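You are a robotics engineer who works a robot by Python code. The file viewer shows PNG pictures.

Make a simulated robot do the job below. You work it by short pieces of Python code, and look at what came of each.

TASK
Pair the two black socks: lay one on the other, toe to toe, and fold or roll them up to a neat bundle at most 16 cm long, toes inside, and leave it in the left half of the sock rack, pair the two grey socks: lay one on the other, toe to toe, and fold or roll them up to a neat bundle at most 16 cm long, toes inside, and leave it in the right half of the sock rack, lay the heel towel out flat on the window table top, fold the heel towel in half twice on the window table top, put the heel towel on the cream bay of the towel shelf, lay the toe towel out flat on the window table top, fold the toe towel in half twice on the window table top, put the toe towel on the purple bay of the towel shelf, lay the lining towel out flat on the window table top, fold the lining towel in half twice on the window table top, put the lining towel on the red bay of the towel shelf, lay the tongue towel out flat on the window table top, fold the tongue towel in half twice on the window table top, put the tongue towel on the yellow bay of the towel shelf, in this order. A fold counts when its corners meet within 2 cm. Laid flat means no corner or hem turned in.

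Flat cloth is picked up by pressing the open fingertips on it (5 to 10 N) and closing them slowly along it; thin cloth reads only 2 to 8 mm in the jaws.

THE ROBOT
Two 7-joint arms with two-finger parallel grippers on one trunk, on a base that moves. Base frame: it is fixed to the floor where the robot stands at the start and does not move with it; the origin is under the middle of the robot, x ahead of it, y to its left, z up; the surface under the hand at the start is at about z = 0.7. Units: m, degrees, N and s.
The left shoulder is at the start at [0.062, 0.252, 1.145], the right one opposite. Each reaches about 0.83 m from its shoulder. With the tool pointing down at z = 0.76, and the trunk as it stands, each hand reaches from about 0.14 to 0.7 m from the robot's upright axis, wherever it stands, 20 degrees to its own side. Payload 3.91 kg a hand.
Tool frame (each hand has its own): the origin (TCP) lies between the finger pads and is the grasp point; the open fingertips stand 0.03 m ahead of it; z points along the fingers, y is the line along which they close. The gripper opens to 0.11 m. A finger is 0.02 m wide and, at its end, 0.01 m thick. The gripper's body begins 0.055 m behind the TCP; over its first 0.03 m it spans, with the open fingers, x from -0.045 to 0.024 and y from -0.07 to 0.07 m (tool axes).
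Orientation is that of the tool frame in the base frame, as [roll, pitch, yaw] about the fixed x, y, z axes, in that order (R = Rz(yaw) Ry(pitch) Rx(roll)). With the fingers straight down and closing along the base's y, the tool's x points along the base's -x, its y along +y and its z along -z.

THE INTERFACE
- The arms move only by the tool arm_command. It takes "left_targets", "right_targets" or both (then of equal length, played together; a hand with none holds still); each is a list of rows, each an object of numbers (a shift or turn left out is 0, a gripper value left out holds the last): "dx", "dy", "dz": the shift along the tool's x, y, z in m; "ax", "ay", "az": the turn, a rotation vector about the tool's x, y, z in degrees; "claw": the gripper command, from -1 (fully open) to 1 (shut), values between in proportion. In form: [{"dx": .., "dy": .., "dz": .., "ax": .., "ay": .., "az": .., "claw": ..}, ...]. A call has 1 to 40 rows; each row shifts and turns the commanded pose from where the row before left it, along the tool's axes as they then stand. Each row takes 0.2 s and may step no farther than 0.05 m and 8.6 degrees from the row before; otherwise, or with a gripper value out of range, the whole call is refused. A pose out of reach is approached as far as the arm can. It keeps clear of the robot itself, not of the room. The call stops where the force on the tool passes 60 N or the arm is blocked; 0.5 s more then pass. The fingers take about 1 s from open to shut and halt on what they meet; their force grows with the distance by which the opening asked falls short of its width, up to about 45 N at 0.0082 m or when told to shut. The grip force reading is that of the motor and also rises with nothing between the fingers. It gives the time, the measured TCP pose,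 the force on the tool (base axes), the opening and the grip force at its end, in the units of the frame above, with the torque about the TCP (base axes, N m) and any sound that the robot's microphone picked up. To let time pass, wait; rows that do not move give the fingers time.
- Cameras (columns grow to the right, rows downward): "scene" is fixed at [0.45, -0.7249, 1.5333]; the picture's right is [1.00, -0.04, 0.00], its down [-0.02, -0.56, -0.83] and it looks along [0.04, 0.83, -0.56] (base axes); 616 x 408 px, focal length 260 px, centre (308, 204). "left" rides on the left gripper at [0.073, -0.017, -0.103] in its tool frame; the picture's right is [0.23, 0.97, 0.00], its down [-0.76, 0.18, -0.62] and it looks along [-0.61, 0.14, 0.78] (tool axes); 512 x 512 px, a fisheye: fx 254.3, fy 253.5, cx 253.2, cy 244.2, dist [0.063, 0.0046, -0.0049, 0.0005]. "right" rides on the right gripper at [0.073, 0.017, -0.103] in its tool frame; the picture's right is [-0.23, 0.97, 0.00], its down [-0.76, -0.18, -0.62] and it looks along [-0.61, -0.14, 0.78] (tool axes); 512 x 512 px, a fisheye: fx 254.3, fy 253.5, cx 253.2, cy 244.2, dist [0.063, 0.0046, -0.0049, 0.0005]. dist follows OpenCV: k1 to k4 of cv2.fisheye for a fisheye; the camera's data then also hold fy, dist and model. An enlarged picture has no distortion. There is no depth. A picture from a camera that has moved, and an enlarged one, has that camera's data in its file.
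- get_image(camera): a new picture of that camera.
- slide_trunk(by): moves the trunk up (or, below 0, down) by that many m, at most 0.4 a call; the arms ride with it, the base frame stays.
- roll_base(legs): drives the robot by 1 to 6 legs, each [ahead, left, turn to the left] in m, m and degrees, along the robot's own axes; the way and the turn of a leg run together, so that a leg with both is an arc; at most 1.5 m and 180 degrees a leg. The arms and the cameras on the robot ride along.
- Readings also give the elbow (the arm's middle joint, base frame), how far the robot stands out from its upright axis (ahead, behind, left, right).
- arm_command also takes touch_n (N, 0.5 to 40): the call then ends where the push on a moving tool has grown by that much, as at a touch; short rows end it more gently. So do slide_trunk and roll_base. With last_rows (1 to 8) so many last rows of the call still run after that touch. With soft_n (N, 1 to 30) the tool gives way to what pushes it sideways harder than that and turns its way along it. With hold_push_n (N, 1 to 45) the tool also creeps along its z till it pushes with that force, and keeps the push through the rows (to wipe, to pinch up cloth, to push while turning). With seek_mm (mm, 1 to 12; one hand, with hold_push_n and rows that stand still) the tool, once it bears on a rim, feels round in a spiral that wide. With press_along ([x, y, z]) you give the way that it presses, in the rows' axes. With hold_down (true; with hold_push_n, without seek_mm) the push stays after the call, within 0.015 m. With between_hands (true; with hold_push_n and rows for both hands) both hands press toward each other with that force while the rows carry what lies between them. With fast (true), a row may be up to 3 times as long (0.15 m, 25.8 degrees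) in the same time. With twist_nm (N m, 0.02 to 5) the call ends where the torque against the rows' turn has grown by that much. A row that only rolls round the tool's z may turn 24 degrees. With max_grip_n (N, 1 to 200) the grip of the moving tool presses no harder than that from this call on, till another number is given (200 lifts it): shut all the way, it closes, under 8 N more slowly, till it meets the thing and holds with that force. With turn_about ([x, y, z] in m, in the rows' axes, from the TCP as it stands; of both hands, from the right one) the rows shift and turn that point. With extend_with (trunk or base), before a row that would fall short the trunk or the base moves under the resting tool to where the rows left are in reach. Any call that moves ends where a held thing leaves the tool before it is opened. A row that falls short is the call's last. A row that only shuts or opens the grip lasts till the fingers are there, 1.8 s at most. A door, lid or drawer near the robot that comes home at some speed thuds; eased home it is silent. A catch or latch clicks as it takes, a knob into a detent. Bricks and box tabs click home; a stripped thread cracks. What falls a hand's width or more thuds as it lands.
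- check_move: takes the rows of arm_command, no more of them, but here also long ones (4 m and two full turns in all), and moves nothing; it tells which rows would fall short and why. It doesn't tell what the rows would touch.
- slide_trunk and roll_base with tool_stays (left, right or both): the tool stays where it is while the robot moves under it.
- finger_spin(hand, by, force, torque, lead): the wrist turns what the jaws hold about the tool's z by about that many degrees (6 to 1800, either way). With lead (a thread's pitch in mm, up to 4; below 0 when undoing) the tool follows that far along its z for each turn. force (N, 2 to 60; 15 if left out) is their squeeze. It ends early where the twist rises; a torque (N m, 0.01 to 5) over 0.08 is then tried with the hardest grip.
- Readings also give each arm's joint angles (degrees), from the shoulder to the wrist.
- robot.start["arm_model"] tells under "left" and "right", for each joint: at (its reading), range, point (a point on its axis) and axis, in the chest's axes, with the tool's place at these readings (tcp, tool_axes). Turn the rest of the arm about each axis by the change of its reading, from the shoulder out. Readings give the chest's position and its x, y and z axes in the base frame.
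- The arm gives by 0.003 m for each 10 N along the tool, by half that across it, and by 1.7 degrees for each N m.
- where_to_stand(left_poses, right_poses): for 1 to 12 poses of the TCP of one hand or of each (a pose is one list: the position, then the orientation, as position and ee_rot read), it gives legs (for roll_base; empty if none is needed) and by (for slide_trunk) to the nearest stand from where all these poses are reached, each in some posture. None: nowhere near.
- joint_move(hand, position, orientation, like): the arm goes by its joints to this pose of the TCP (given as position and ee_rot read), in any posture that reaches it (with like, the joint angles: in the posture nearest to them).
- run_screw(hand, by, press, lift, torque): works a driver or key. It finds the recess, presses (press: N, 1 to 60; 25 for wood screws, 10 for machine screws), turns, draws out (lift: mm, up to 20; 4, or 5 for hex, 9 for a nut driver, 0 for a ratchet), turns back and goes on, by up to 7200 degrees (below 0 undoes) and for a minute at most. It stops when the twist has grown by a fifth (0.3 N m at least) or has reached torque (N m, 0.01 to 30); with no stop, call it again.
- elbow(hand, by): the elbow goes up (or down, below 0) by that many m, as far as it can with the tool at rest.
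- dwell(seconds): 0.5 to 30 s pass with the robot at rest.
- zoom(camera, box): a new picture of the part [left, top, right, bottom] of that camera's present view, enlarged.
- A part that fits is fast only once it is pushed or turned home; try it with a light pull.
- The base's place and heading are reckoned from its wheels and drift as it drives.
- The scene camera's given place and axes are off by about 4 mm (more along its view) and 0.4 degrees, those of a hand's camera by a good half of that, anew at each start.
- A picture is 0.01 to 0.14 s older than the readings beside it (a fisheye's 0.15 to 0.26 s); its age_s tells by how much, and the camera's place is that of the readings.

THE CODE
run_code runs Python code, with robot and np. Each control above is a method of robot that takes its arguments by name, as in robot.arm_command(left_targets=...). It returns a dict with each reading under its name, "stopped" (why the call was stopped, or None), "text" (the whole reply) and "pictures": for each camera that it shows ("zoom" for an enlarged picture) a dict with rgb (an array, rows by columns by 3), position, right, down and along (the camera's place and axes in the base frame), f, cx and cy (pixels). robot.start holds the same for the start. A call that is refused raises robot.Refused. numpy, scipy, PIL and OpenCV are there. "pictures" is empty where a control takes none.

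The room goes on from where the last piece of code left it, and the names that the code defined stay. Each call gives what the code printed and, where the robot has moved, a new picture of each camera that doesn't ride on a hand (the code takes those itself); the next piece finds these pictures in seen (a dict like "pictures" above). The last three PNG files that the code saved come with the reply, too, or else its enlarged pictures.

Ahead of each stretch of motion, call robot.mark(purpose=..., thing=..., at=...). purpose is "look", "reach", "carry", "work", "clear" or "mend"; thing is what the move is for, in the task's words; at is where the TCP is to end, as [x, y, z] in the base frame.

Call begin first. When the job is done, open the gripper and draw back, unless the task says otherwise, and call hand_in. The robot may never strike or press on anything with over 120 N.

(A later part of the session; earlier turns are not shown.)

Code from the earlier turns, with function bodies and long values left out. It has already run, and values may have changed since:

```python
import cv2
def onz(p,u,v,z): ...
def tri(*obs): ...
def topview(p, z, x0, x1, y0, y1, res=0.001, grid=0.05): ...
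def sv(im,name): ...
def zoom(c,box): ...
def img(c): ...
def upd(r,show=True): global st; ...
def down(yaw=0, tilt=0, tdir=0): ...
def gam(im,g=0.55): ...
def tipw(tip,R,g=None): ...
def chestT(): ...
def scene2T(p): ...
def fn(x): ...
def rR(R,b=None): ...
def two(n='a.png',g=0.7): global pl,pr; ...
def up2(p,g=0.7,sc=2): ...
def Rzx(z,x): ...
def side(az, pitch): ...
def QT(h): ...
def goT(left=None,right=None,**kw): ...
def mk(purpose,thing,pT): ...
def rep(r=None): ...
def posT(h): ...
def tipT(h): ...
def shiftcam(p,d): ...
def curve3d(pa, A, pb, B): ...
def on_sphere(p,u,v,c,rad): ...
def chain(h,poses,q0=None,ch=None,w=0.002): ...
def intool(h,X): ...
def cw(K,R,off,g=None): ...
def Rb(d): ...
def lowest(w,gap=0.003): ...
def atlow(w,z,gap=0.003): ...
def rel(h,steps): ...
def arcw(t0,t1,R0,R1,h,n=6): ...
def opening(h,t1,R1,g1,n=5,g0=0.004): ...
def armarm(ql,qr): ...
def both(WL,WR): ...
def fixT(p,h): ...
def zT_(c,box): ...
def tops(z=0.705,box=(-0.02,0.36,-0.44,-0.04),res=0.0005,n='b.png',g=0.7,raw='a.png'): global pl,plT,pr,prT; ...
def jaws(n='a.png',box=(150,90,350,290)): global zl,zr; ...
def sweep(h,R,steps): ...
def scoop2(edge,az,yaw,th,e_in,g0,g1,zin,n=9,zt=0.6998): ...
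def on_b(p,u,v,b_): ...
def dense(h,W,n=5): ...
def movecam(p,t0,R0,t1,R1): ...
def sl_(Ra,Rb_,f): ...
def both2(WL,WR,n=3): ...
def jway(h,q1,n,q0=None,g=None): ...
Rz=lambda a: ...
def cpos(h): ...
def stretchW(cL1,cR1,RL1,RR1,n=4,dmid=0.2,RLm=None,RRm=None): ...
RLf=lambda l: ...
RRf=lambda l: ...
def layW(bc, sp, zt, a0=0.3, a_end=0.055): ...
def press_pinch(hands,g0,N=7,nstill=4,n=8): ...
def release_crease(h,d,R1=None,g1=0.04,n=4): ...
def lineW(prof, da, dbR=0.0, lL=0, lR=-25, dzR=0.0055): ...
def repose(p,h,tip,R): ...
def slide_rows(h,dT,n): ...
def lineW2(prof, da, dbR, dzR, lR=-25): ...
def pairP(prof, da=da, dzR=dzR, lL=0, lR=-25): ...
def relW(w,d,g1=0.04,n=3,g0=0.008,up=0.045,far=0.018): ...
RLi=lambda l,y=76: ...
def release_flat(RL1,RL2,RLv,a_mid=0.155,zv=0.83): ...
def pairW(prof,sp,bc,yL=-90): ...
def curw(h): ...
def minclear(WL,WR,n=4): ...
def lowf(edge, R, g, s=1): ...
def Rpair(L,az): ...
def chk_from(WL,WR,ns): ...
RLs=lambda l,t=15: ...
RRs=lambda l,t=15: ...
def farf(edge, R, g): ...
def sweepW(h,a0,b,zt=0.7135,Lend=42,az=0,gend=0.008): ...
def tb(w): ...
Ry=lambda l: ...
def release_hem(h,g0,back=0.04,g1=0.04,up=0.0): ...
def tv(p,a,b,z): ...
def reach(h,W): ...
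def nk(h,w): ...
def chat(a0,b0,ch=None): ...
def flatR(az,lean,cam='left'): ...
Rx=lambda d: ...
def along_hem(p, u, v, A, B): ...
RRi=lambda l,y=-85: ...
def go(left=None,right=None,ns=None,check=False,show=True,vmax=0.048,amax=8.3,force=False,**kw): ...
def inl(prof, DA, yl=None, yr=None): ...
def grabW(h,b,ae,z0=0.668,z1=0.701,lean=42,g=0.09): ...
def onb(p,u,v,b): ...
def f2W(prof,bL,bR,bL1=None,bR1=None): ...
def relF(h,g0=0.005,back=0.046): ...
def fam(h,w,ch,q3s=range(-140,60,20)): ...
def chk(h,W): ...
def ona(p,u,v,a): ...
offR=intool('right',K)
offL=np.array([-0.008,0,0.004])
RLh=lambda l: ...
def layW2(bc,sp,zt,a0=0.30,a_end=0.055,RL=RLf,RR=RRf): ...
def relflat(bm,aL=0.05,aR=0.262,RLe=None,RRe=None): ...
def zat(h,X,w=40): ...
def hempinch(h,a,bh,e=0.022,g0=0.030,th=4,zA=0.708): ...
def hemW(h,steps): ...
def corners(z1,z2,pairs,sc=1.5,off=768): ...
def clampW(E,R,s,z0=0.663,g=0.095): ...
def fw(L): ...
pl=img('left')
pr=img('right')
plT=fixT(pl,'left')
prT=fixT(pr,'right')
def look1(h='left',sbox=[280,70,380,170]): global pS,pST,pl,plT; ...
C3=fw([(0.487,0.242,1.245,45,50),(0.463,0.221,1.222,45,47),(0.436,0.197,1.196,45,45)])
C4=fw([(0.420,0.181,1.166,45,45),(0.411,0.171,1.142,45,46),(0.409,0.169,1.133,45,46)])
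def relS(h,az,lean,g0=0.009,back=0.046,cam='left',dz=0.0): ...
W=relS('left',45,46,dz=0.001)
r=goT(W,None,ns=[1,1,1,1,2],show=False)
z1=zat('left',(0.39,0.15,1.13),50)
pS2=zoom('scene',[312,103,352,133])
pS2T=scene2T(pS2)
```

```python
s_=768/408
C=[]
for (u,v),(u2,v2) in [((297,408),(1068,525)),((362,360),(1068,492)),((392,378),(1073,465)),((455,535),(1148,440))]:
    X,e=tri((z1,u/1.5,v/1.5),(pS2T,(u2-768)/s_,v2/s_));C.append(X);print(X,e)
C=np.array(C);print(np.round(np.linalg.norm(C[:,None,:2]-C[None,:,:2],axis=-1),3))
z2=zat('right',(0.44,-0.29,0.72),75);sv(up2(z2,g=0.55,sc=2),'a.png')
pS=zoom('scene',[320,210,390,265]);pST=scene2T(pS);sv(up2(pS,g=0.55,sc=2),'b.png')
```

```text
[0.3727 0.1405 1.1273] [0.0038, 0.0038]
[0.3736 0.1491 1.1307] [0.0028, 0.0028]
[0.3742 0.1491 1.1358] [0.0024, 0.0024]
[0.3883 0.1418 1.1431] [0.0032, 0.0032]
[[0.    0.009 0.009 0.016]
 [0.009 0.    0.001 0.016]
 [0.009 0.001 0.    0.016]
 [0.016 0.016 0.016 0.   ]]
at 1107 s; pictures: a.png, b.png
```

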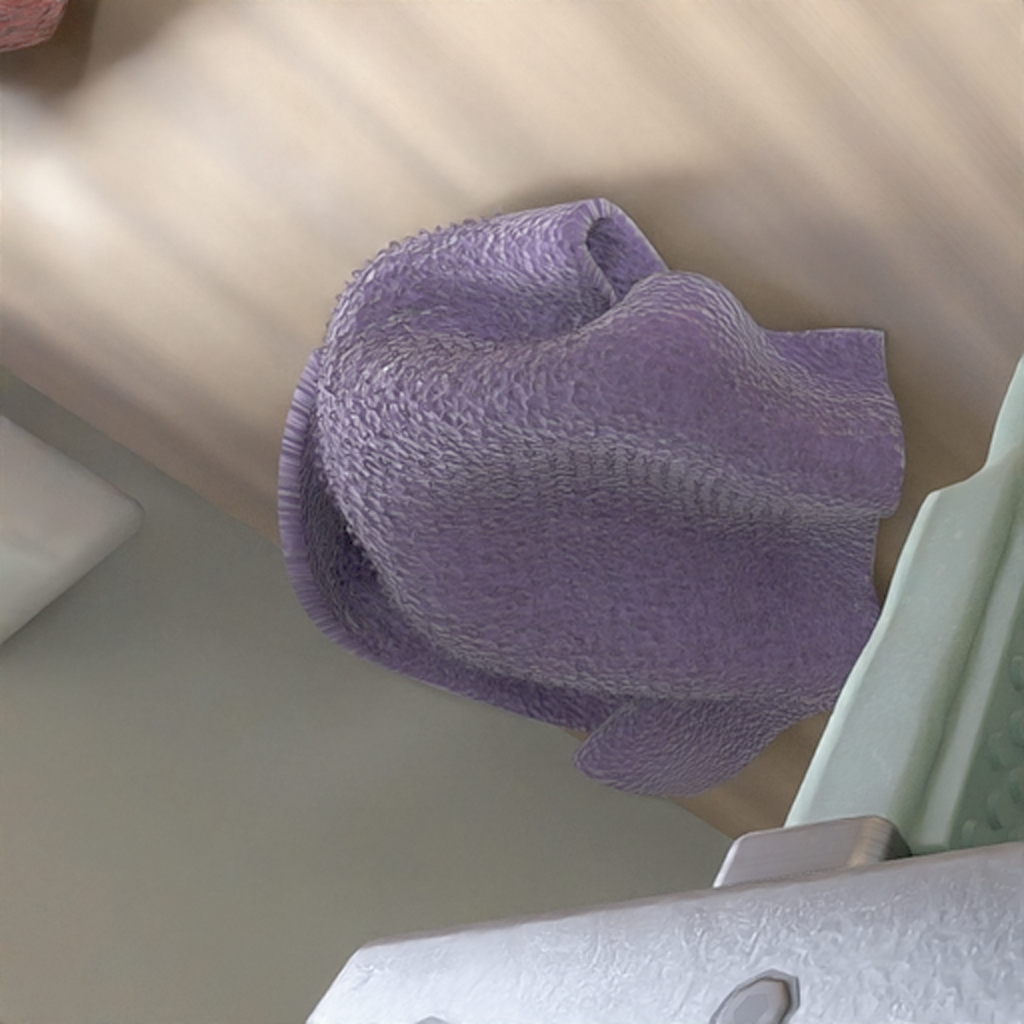

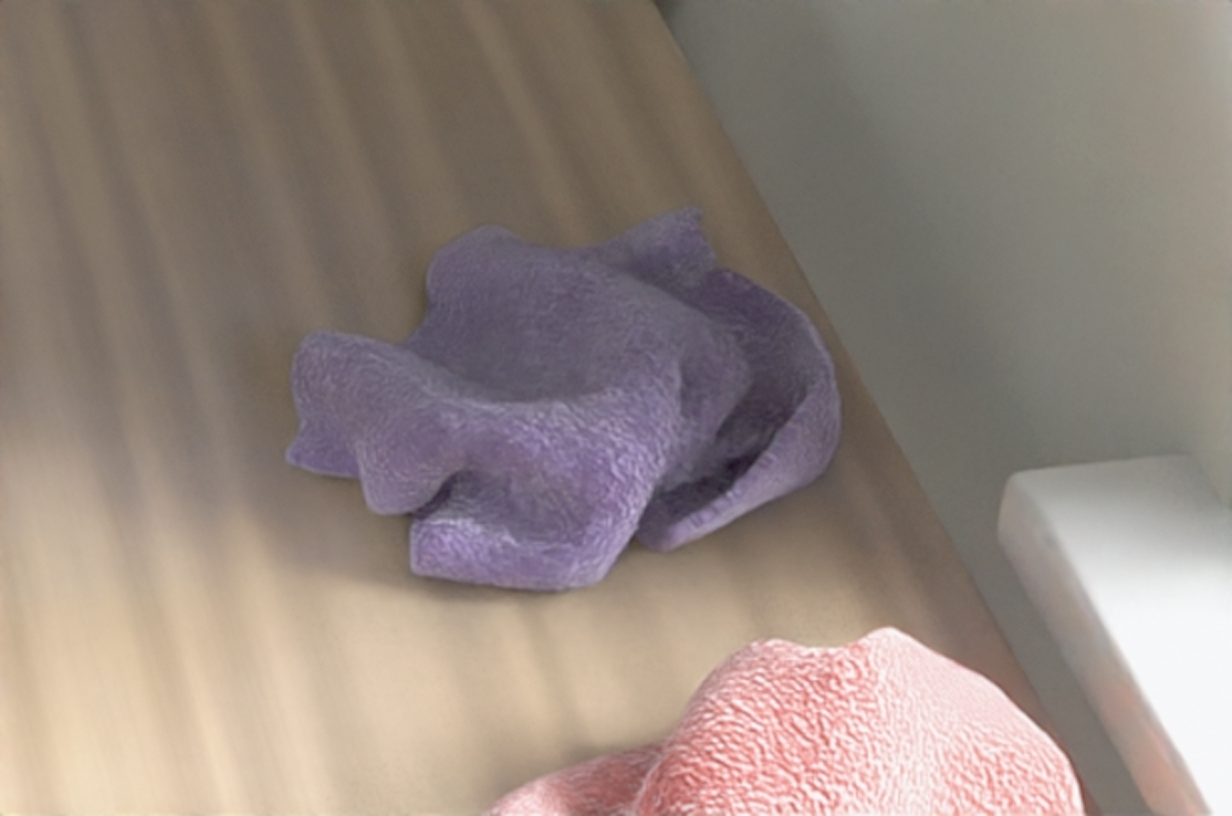

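```python
print(tri((z2,885/2,332/2),(pST,287/2,460/2)),onz(z2,885/2,332/2,0.704),onz(z2,770/2,331/2,0.704),onz(z2,888/2,385/2,0.704))
print(offL,offR)
sv(gam(topview(z2,0.705,0.32,0.56,-0.42,-0.18,res=0.0003,grid=0.02),0.55),'a.png')
```

```text
(array([ 0.3547, -0.2829,  0.6947]), [0.0023, 0.0023]) [ 0.35109004 -0.28419109  0.704     ] [ 0.37442513 -0.29996303  0.704     ] [ 0.3618375  -0.27286765  0.704     ]
[-0.008  0.     0.004] [0.0067 0.     0.009 ]
at 1107 s; pictures: a.png
```

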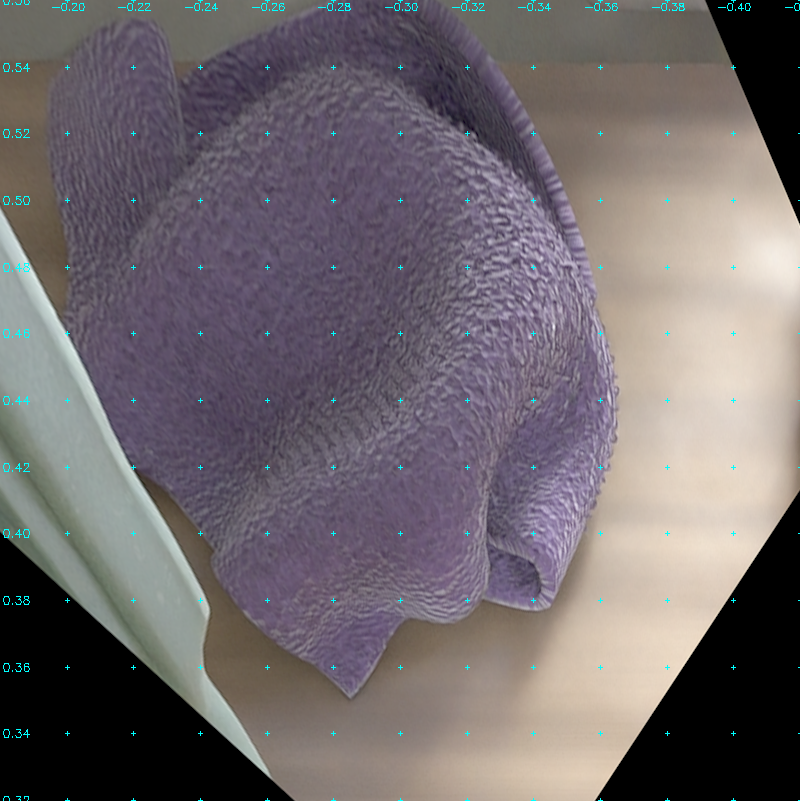

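```python
K=np.array([0.351,-0.284]);Rk=down(90,7,0);sA=1 if Rk.apply([0,1,0])[0]>0 else -1
A=np.array([K[0]+0.024,K[1],0.7035])
WR=[tipw((0.26,-0.288,0.815),down(78,8,0),0.045),tipw((0.325,-0.285,0.775),down(88,10,0),0.04),lowf(A+[-0.004,0,0.04],Rk,0.036,sA)]
WL=[tipw((0.30,0.09,1.19),flatR(25,54),0.04),tipw((0.25,0.04,1.11),flatR(-5,56),0.03),tipw((0.232,0.0,1.0),flatR(-35,56),0.028)]
goT(WL,WR,ns=[4,5,5],check=True);both2(WL+[WL[-1]],WR+[lowf(A,Rk,0.036,sA)],2)
fam('left',tipw((0.14,-0.10,0.91),side(-50,18)),chestT(),q3s=range(-140,60,30));
```

```text
[4, 5, 5] every row is in reach
0.0 0.0 (0.287, 'body', 'fore') [ 146   35  -93  101   64 -106    2] (0.083, 'finger/shelf') [104  36 -87 103  75 -86  -7] (0.08, 'fore/shelf')
0.0 0.0 (0.283, 'body', 'fore') [ 147   40  -91  115   64 -104    2] (0.104, 'finger/shelf') [103  35 -88 101  70 -83 -12] (0.081, 'fore/shelf')
0.0 0.0 (0.283, 'body', 'fore') [144  46 -90 127  61 -95  -1] (0.103, 'finger/shelf') [103  32 -90  93  69 -79 -21] (0.069, 'fore/shelf')
0.0 0.0 (0.299, 'finger', 'fore') [140  52 -91 138  56 -84  -6] (0.11, 'finger/shelf') [102  28 -90  83  69 -75 -31] (0.064, 'fore/shelf')
0.0 0.0 (0.283, 'finger', 'fore') [132  58 -95 141  47 -67 -14] (0.113, 'finger/shelf') [101  25 -90  76  70 -74 -36] (0.066, 'fore/shelf')
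0.0 0.0 (0.265, 'finger', 'fore') [ 125   62 -101  140   41  -49  -26] (0.132, 'finger/shelf') [100  21 -90  68  72 -73 -42] (0.068, 'finger/top')
0.0 0.0 (0.272, 'finger', 'fore') [ 125   62 -101  140   41  -49  -26] (0.132, 'finger/shelf') [ 98  20 -91  65  71 -71 -43] (0.048, 'finger/top')
0.0 0.0 (0.278, 'finger', 'fore') [ 125   62 -101  140   41  -49  -26] (0.132, 'finger/shelf') [ 96  18 -91  61  71 -69 -44] (0.028, 'finger/top')
   [ 103   34 -140  124   99   80  -48] (0.07, 'cam/top')
   [  79   47 -110  124   89   56  -49] (0.07, 'cam/top')
   [ 54  48 -80 124  78  38 -47] (0.076, 'cam/top')
   [ 29  40 -50 124  52  19 -28] (0.075, 'cam/top')
   [   8   13  -20  124  115  -25 -103] (0.073, 'cam/top')
   [  8  13 -20 124 -65  25  77] (0.073, 'cam/top')
at 1107 s; pictures: scene
```

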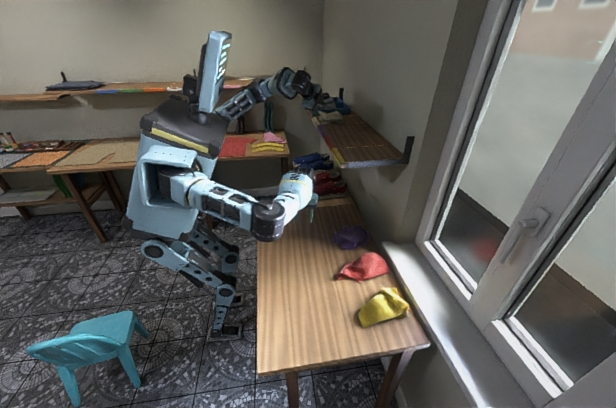

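```python
mk('reach','toe towel',WR[-1][0])
r=goT(WL,WR,ns=[4,5,5],show=False);rep(r)
z2=zT_('right',[150,60,370,280]);sv(up2(z2,g=0.55,sc=2),'a.png')
sv(gam(topview(z2,0.704,0.32,0.44,-0.35,-0.22,res=0.00016,grid=0.01),0.55),'b.png')
```

```text
t 1110.0 stop None
  left tip [0.232 0.003 1.004] gap 0.0283 F [0.0, -0.3, -0.3] q [123.6, 63.1, -97.7, 139.7, 43.3, -49.8, -28.5] (0.13, 'finger/shelf')
  right tip [ 0.355 -0.284  0.741] gap 0.0363 F [0.4, 0.3, 0.4] q [99.4, 21.2, -89.9, 67.6, 71.3, -73.0, -41.7] (0.068, 'finger/top')
at 1110 s; pictures: scene, a.png, b.png
```

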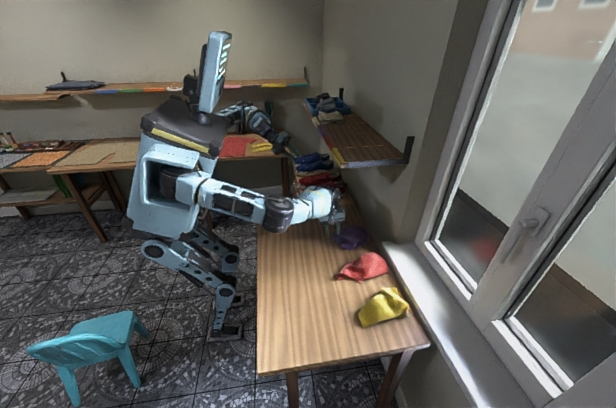

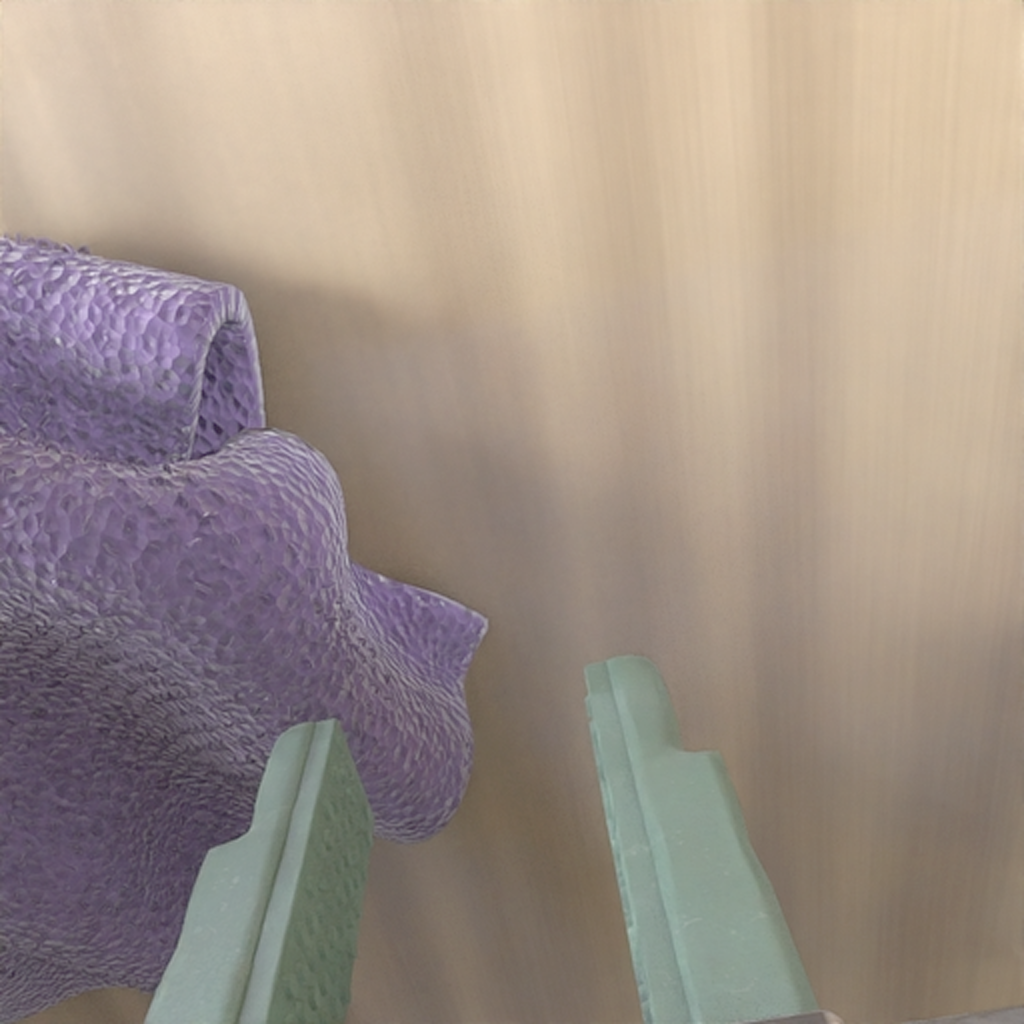

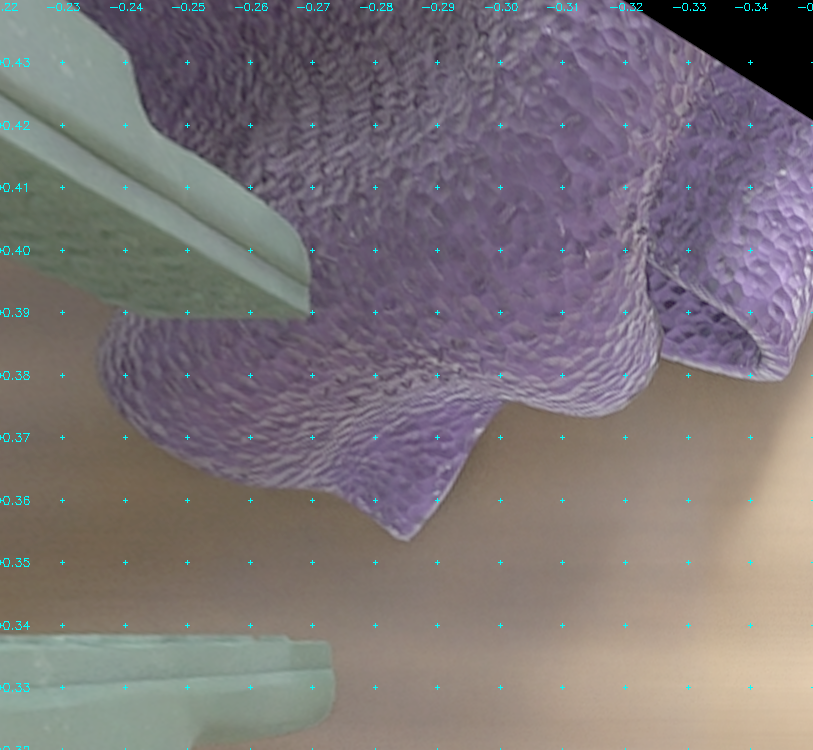

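```python
z1=zat('left',(0.45,-0.28,0.72),42);sv(up2(z1,g=0.55,sc=2),'a.png')
pS=zoom('scene',[325,215,380,255]);pST=scene2T(pS);sv(up2(pS,g=0.55,sc=2),'b.png')
z3=zat('right',(0.46,-0.28,0.72),110);sv(up2(z3,g=0.55,sc=2),'c.png')
```

```text
at 1110 s; pictures: a.png, b.png, c.png
```

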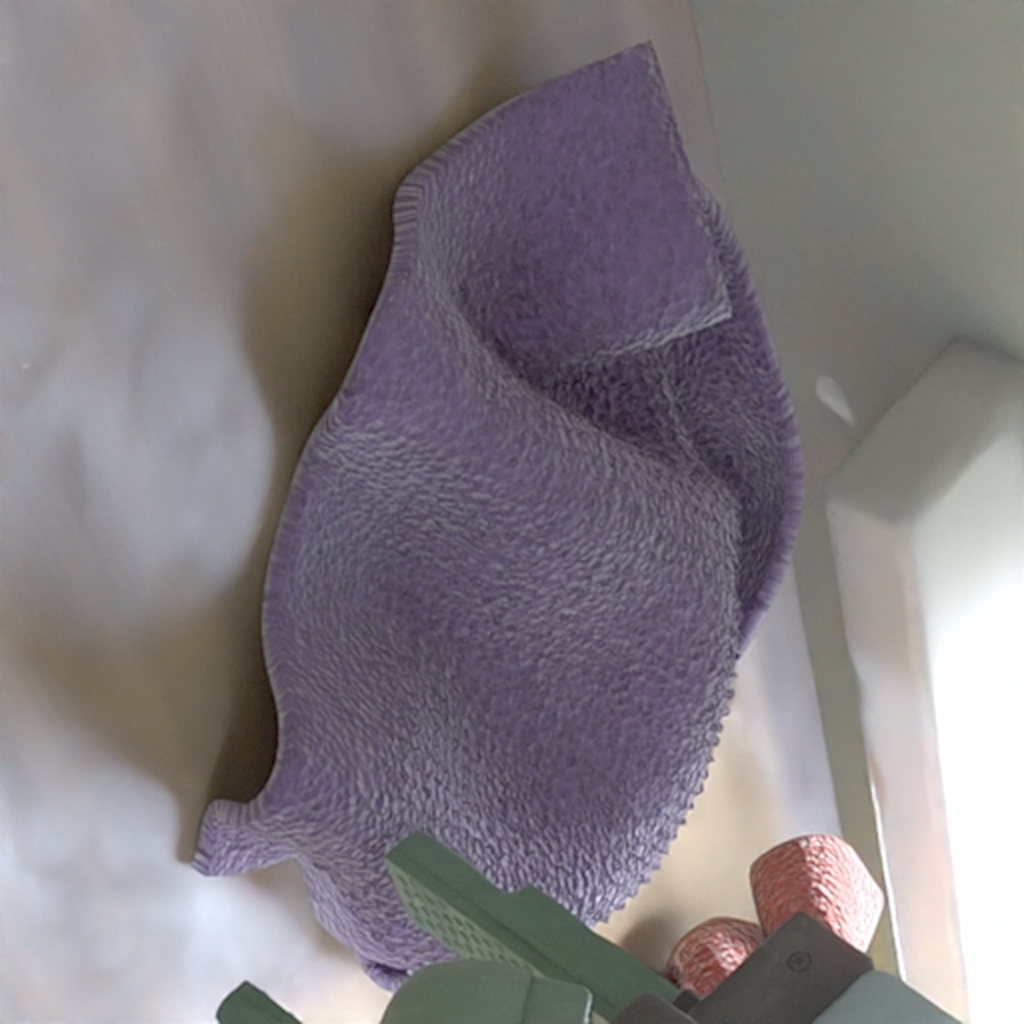

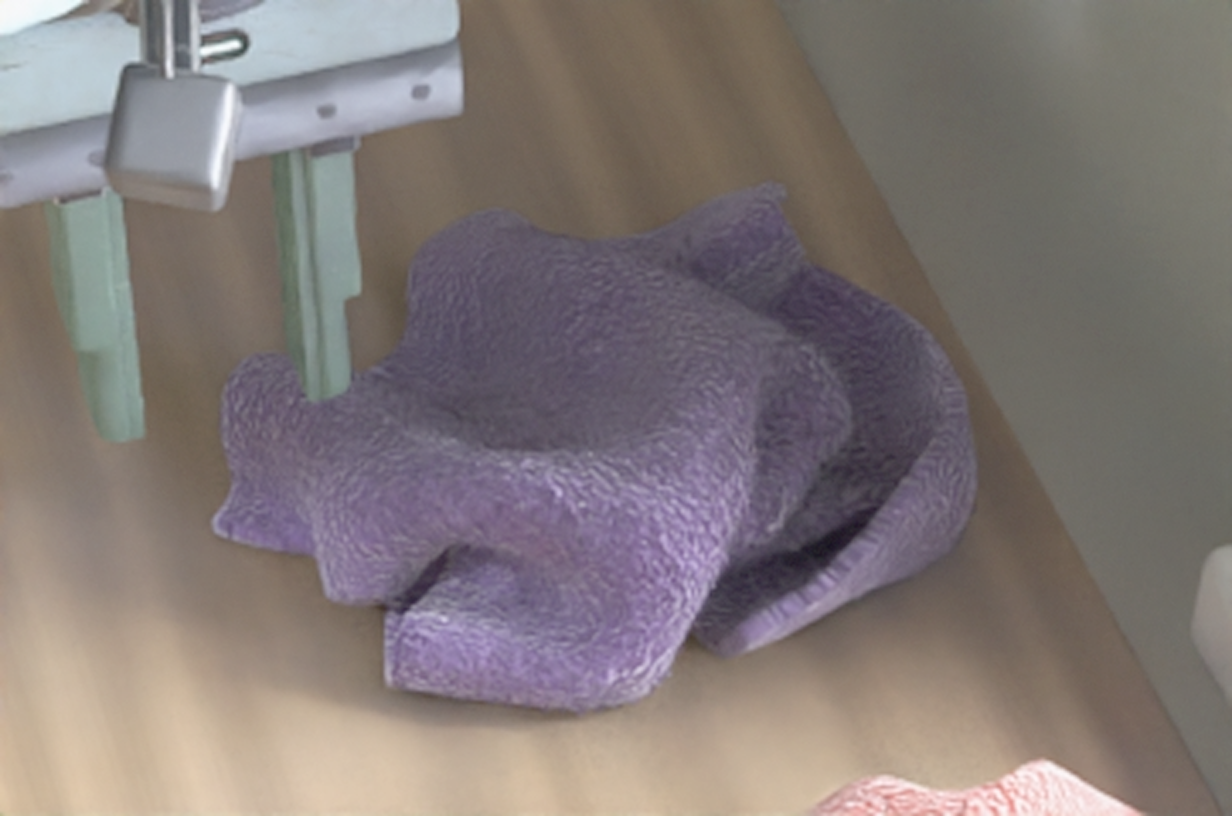

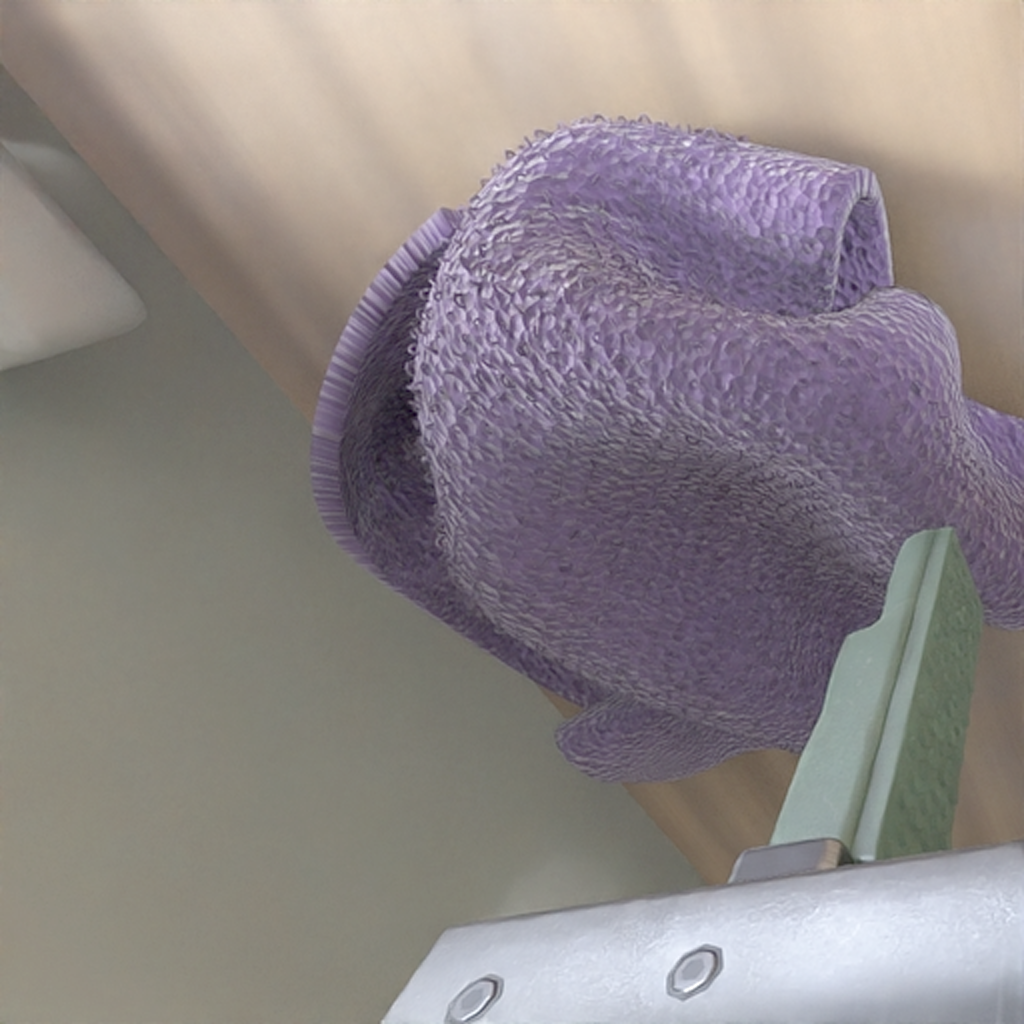

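```python
def curve3(p1,c1,p2,c2,s1=2,s2=2):
    c2=np.array(c2,float);t=np.linspace(0,len(c2)-1,200);cc=np.stack([np.interp(t,np.arange(len(c2)),c2[:,k]) for k in(0,1)],1)
    for u,v in c1:
        res=[tri((p1,u/s1,v/s1),(p2,a/s2,b/s2)) for a,b in cc];e=np.array([r[1][0] for r in res])
        idx=[i for i in range(len(e)) if (i==0 or e[i]<=e[i-1]) and (i==len(e)-1 or e[i]<e[i+1]) and e[i]<0.004]
        print((u,v),[(res[i][0].round(3).tolist(),float(e[i]),cc[i].round().astype(int).tolist()) for i in idx])
c1=[(197,866),(203,830),(218,803),(250,803),(275,770),(277,700),(265,610),(290,490),(335,400),(390,270),(400,190),(500,105),(650,42)]
curve3(z1,c1,pST,[(213,520),(233,490),(222,410),(232,372),(265,354),(300,368),(355,372),(400,345),(410,280),(440,230),(495,208),(550,235),(620,240),(700,205),(780,185)])
print(tri((z1,197/2,870/2),(z2,487/2,625/2)),tri((z1,650/2,42/2),(pST,780/2,185/2)),tri((z1,730/2,315/2),(pST,848/2,410/2)))
z4=zat('left',(0.37,-0.275,0.72),16);sv(up2(z4,g=0.55,sc=2),'a.png')
```

```text
(197, 866) [([0.354, -0.285, 0.701], 0.0, [220, 509])]
(203, 830) [([0.358, -0.278, 0.703], 0.0001, [232, 480])]
(218, 803) [([0.359, -0.264, 0.713], 0.0, [222, 408])]
(250, 803) [([0.361, -0.262, 0.722], 0.0001, [232, 374])]
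(275, 770) [([0.368, -0.259, 0.723], 0.0001, [258, 358])]
(277, 700) [([0.38, -0.255, 0.715], 0.0001, [304, 368])]
(265, 610) [([0.392, -0.246, 0.706], 0.0001, [338, 371])]
(290, 490) [([0.411, -0.234, 0.702], 0.0002, [401, 338])]
(335, 400) [([0.421, -0.216, 0.713], 0.0, [425, 254])]
(390, 270) [([0.442, -0.203, 0.714], 0.0001, [494, 208])]
(400, 190) [([0.46, -0.202, 0.703], 0.0001, [558, 236])]
(500, 105) [([0.487, -0.203, 0.705], 0.0001, [667, 219])]
(650, 42) [([0.516, -0.207, 0.717], 0.0024, [780, 185])]
(array([ 0.353 , -0.2839,  0.7033]), [0.0009, 0.0009]) (array([ 0.5155, -0.2068,  0.7173]), [0.0024, 0.0024]) (array([ 0.5161, -0.2769,  0.7114]), [0.0109, 0.0109])
at 1110 s; pictures: a.png
```

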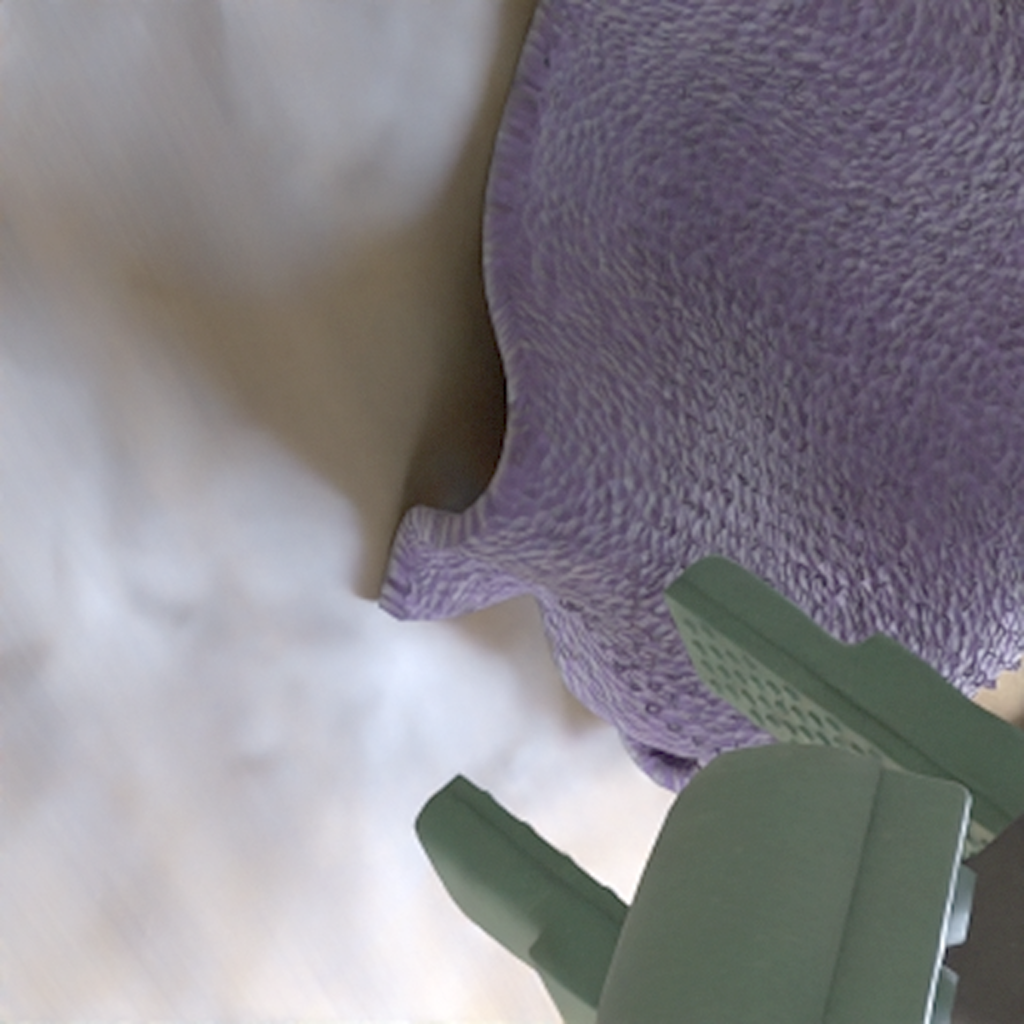

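```python
Rk=down(90,3,0)
W=[tipw((0.376,-0.283,0.742),Rk,0.046),tipw((0.381,-0.283,0.724),Rk),tipw((0.381,-0.283,0.7095),Rk)]+[tipw((0.381,-0.283,0.7095),Rk,g) for g in(0.036,0.026,0.016,0.008,0.0)]
mk('reach','toe towel',W[-1][0])
r=goT(None,W,ns=[1,1,1,1,1,1,1,2],show=False);rep(r)
z2=zT_('right',[150,60,370,280]);z1=zat('left',(0.40,-0.28,0.72),30);sv(np.hstack([up2(z1,g=0.55,sc=1.5),up2(z2,g=0.55,sc=1.5)]),'a.png')
```

```text
t 1113.5 stop None
  left tip [0.232 0.003 1.004] gap 0.0283 F [0.8, -1.4, -0.4] q [123.6, 63.0, -97.7, 139.7, 43.4, -49.9, -28.4] (0.13, 'finger/shelf')
  right tip [ 0.38  -0.283  0.71 ] gap 0.0051 F [0.9, 0.3, 0.5] q [97.3, 10.9, -88.0, 44.7, 75.0, -72.4, -55.2] (0.039, 'finger/top')
at 1114 s; pictures: scene, a.png
```

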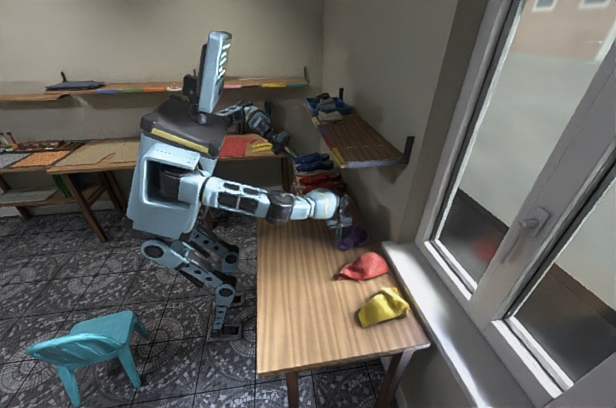

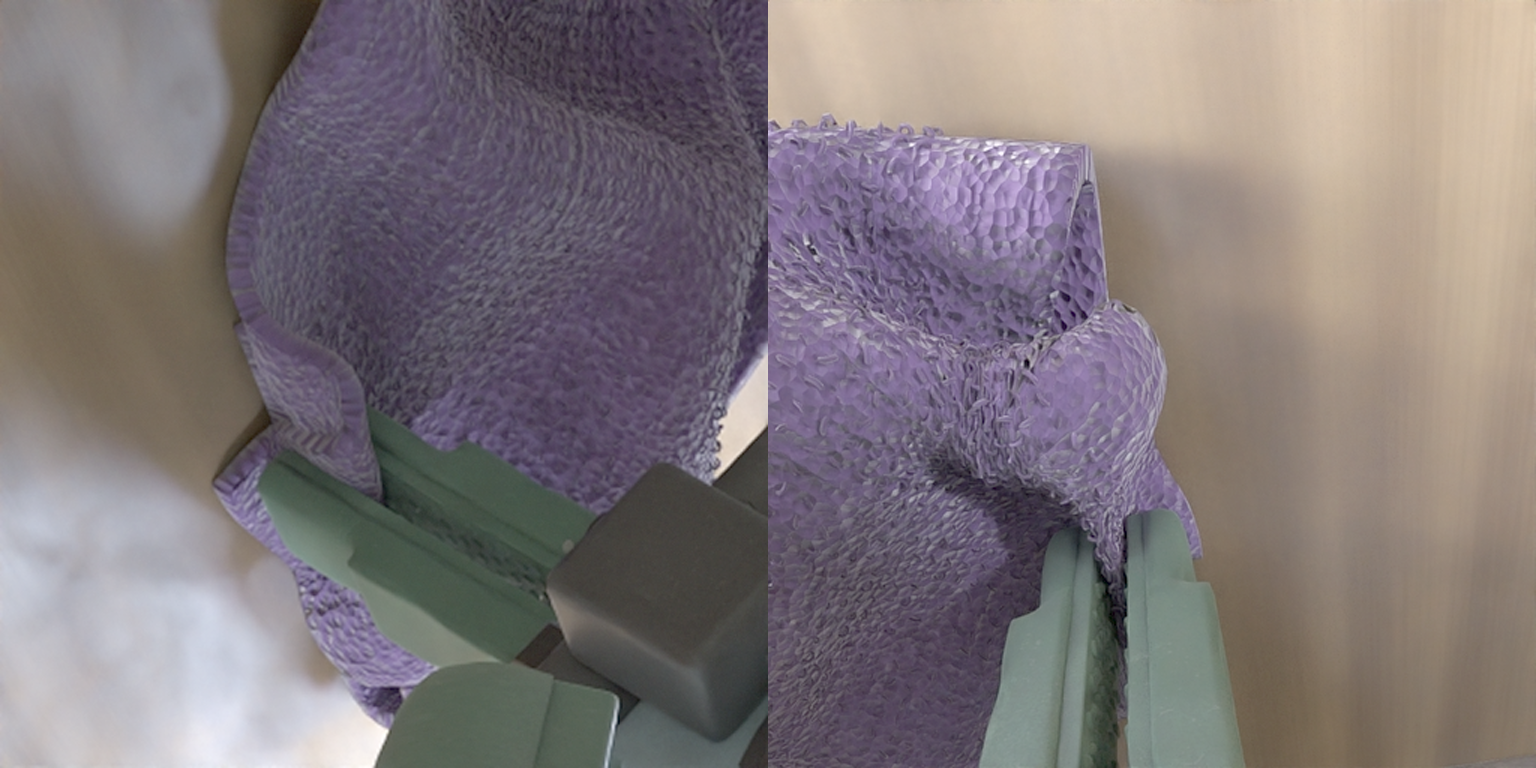

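```python
WR=[tipw((0.335,-0.278,0.765),down(90,6,0)),tipw((0.26,-0.255,0.86),down(90,5,0)),tipw((0.228,-0.225,1.01),down(90,3,0)),tipw((0.22,-0.205,1.15),down(90))]
WL=[tipw((0.20,0.0,0.965),flatR(-48,64)),tipw((0.17,-0.02,0.93),sl_(flatR(-55,75),side(-62,8),0.3)),tipw((0.15,-0.05,0.915),sl_(flatR(-55,75),side(-62,8),0.7)),tipw((0.14,-0.075,0.915),side(-55,16),0.028)]
goT(WL,WR,ns=[4,5,5,5],check=True);both2(WL,WR,2)
```

```text
[4, 5, 5, 5] every row is in reach
0.0 0.0 (0.274, 'finger', 'fore') [ 118   68 -100  141   36  -39  -31] (0.154, 'finger/shelf') [ 99  18 -88  62  73 -75 -45] (0.065, 'finger/top')
0.0 0.0 (0.265, 'finger', 'fore') [ 113   72 -101  141   28  -28  -34] (0.172, 'body/shelf') [100  24 -88  74  72 -77 -38] (0.058, 'fore/shelf')
0.0 0.0 (0.242, 'finger', 'body') [ 95  73 -91 138  17 -14 -21] (0.184, 'body/shelf') [104  27 -87  88  73 -83 -30] (0.043, 'fore/shelf')
0.0 0.0 (0.216, 'finger', 'body') [ 64  71 -66 133  16  -1 -18] (0.192, 'body/top') [107  30 -85  98  77 -89 -23] (0.055, 'fore/shelf')
0.0 0.0 (0.209, 'finger', 'body') [ 55  67 -61 131  23   3 -13] (0.176, 'body/top') [114  28 -81 100  84 -96 -19] (0.059, 'body/shelf')
0.0 0.0 (0.237, 'finger', 'finger') [ 49  63 -58 129  30   8  -8] (0.137, 'cam/top') [ 120   25  -77  100   92 -103  -16] (0.052, 'body/shelf')
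0.0 0.0 (0.269, 'finger', 'finger') [ 38  55 -51 127  36  13  -9] (0.101, 'cam/top') [ 127   21  -73   93   99 -109  -17] (0.08, 'body/shelf')
0.0 0.0 (0.316, 'finger', 'finger') [ 30  47 -48 125  41  18  -9] (0.079, 'cam/top') [ 134   17  -71   83  104 -115  -18] (0.115, 'finger/shelf')
at 1114 s; pictures: scene
```

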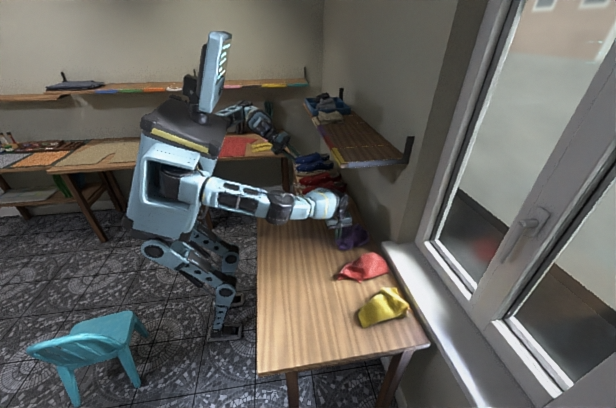

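```python
WR[0]=tipw((0.325,-0.278,0.76),down(90,6,0));WR[1]=tipw((0.245,-0.255,0.86),down(90,5,0));WR[2]=tipw((0.22,-0.225,1.01),down(90,3,0))
mk('carry','toe towel',WR[-1][0])
r=goT(WL,WR,ns=[4,5,5,5],show=False);r=upd(robot.dwell(seconds=1.0),False);rep(r)
def look3(sbox=[255,130,355,230],g=0.55):
    global pl,pr,plT,prT,pS,pST
    pl=img('left');pr=img('right');plT=fixT(pl,'left');prT=fixT(pr,'right');pS=zoom('scene',sbox);pST=scene2T(pS)
    sv(np.hstack([up2(pl,g,1.5),up2(pr,g,1.5)]),'a.png');sv(up2(pS,g,1.5),'b.png')
look3([240,130,380,260])
```

```text
t 1118.9 stop None
  left tip [ 0.141 -0.076  0.913] gap 0.0283 F [0.3, -0.5, 0.3] q [25.6, 43.5, -42.1, 124.5, 23.1, 15.7, 6.3] (0.077, 'cam/top')
  right tip [ 0.222 -0.207  1.15 ] gap 0.0051 F [-0.5, 0.3, -0.5] q [144.3, 19.0, -86.3, 83.0, 115.0, -104.4, -23.1] (0.113, 'finger/shelf')
at 1120 s; pictures: scene, a.png, b.png
```

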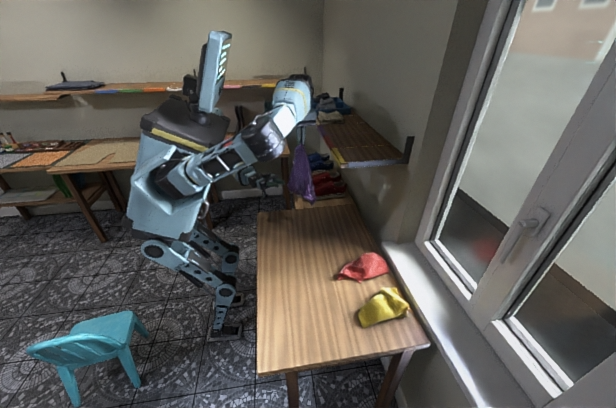

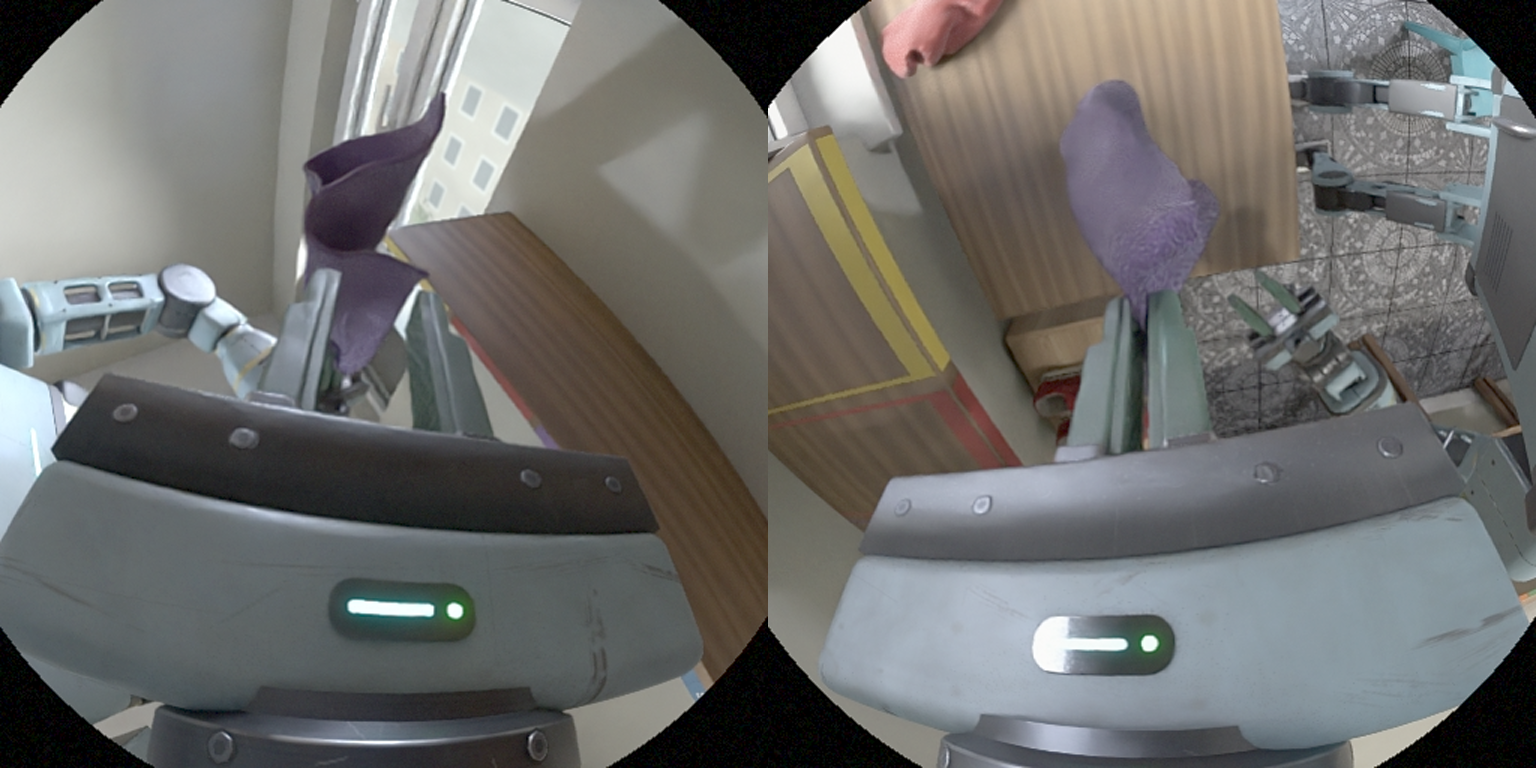

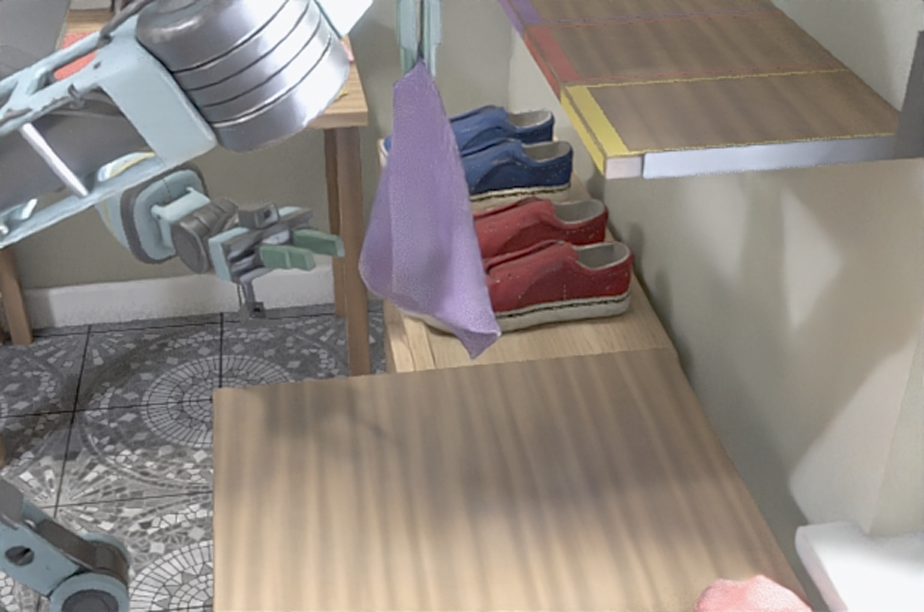

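```python
z1=zT_('left',[170,40,330,260]);pS=zoom('scene',[275,145,335,210]);pST=scene2T(pS);z2=zT_('right',[170,40,330,230])
print(z1['rgb'].shape,pS['rgb'].shape,z2['rgb'].shape)
sv(up2(z1,0.45,2),'a.png');sv(up2(pS,0.6,2),'b.png');sv(up2(z2,0.6,2),'c.png')
```

```text
(512, 512, 3) (408, 616, 3) (512, 512, 3)
at 1122 s; pictures: a.png, b.png, c.png
```

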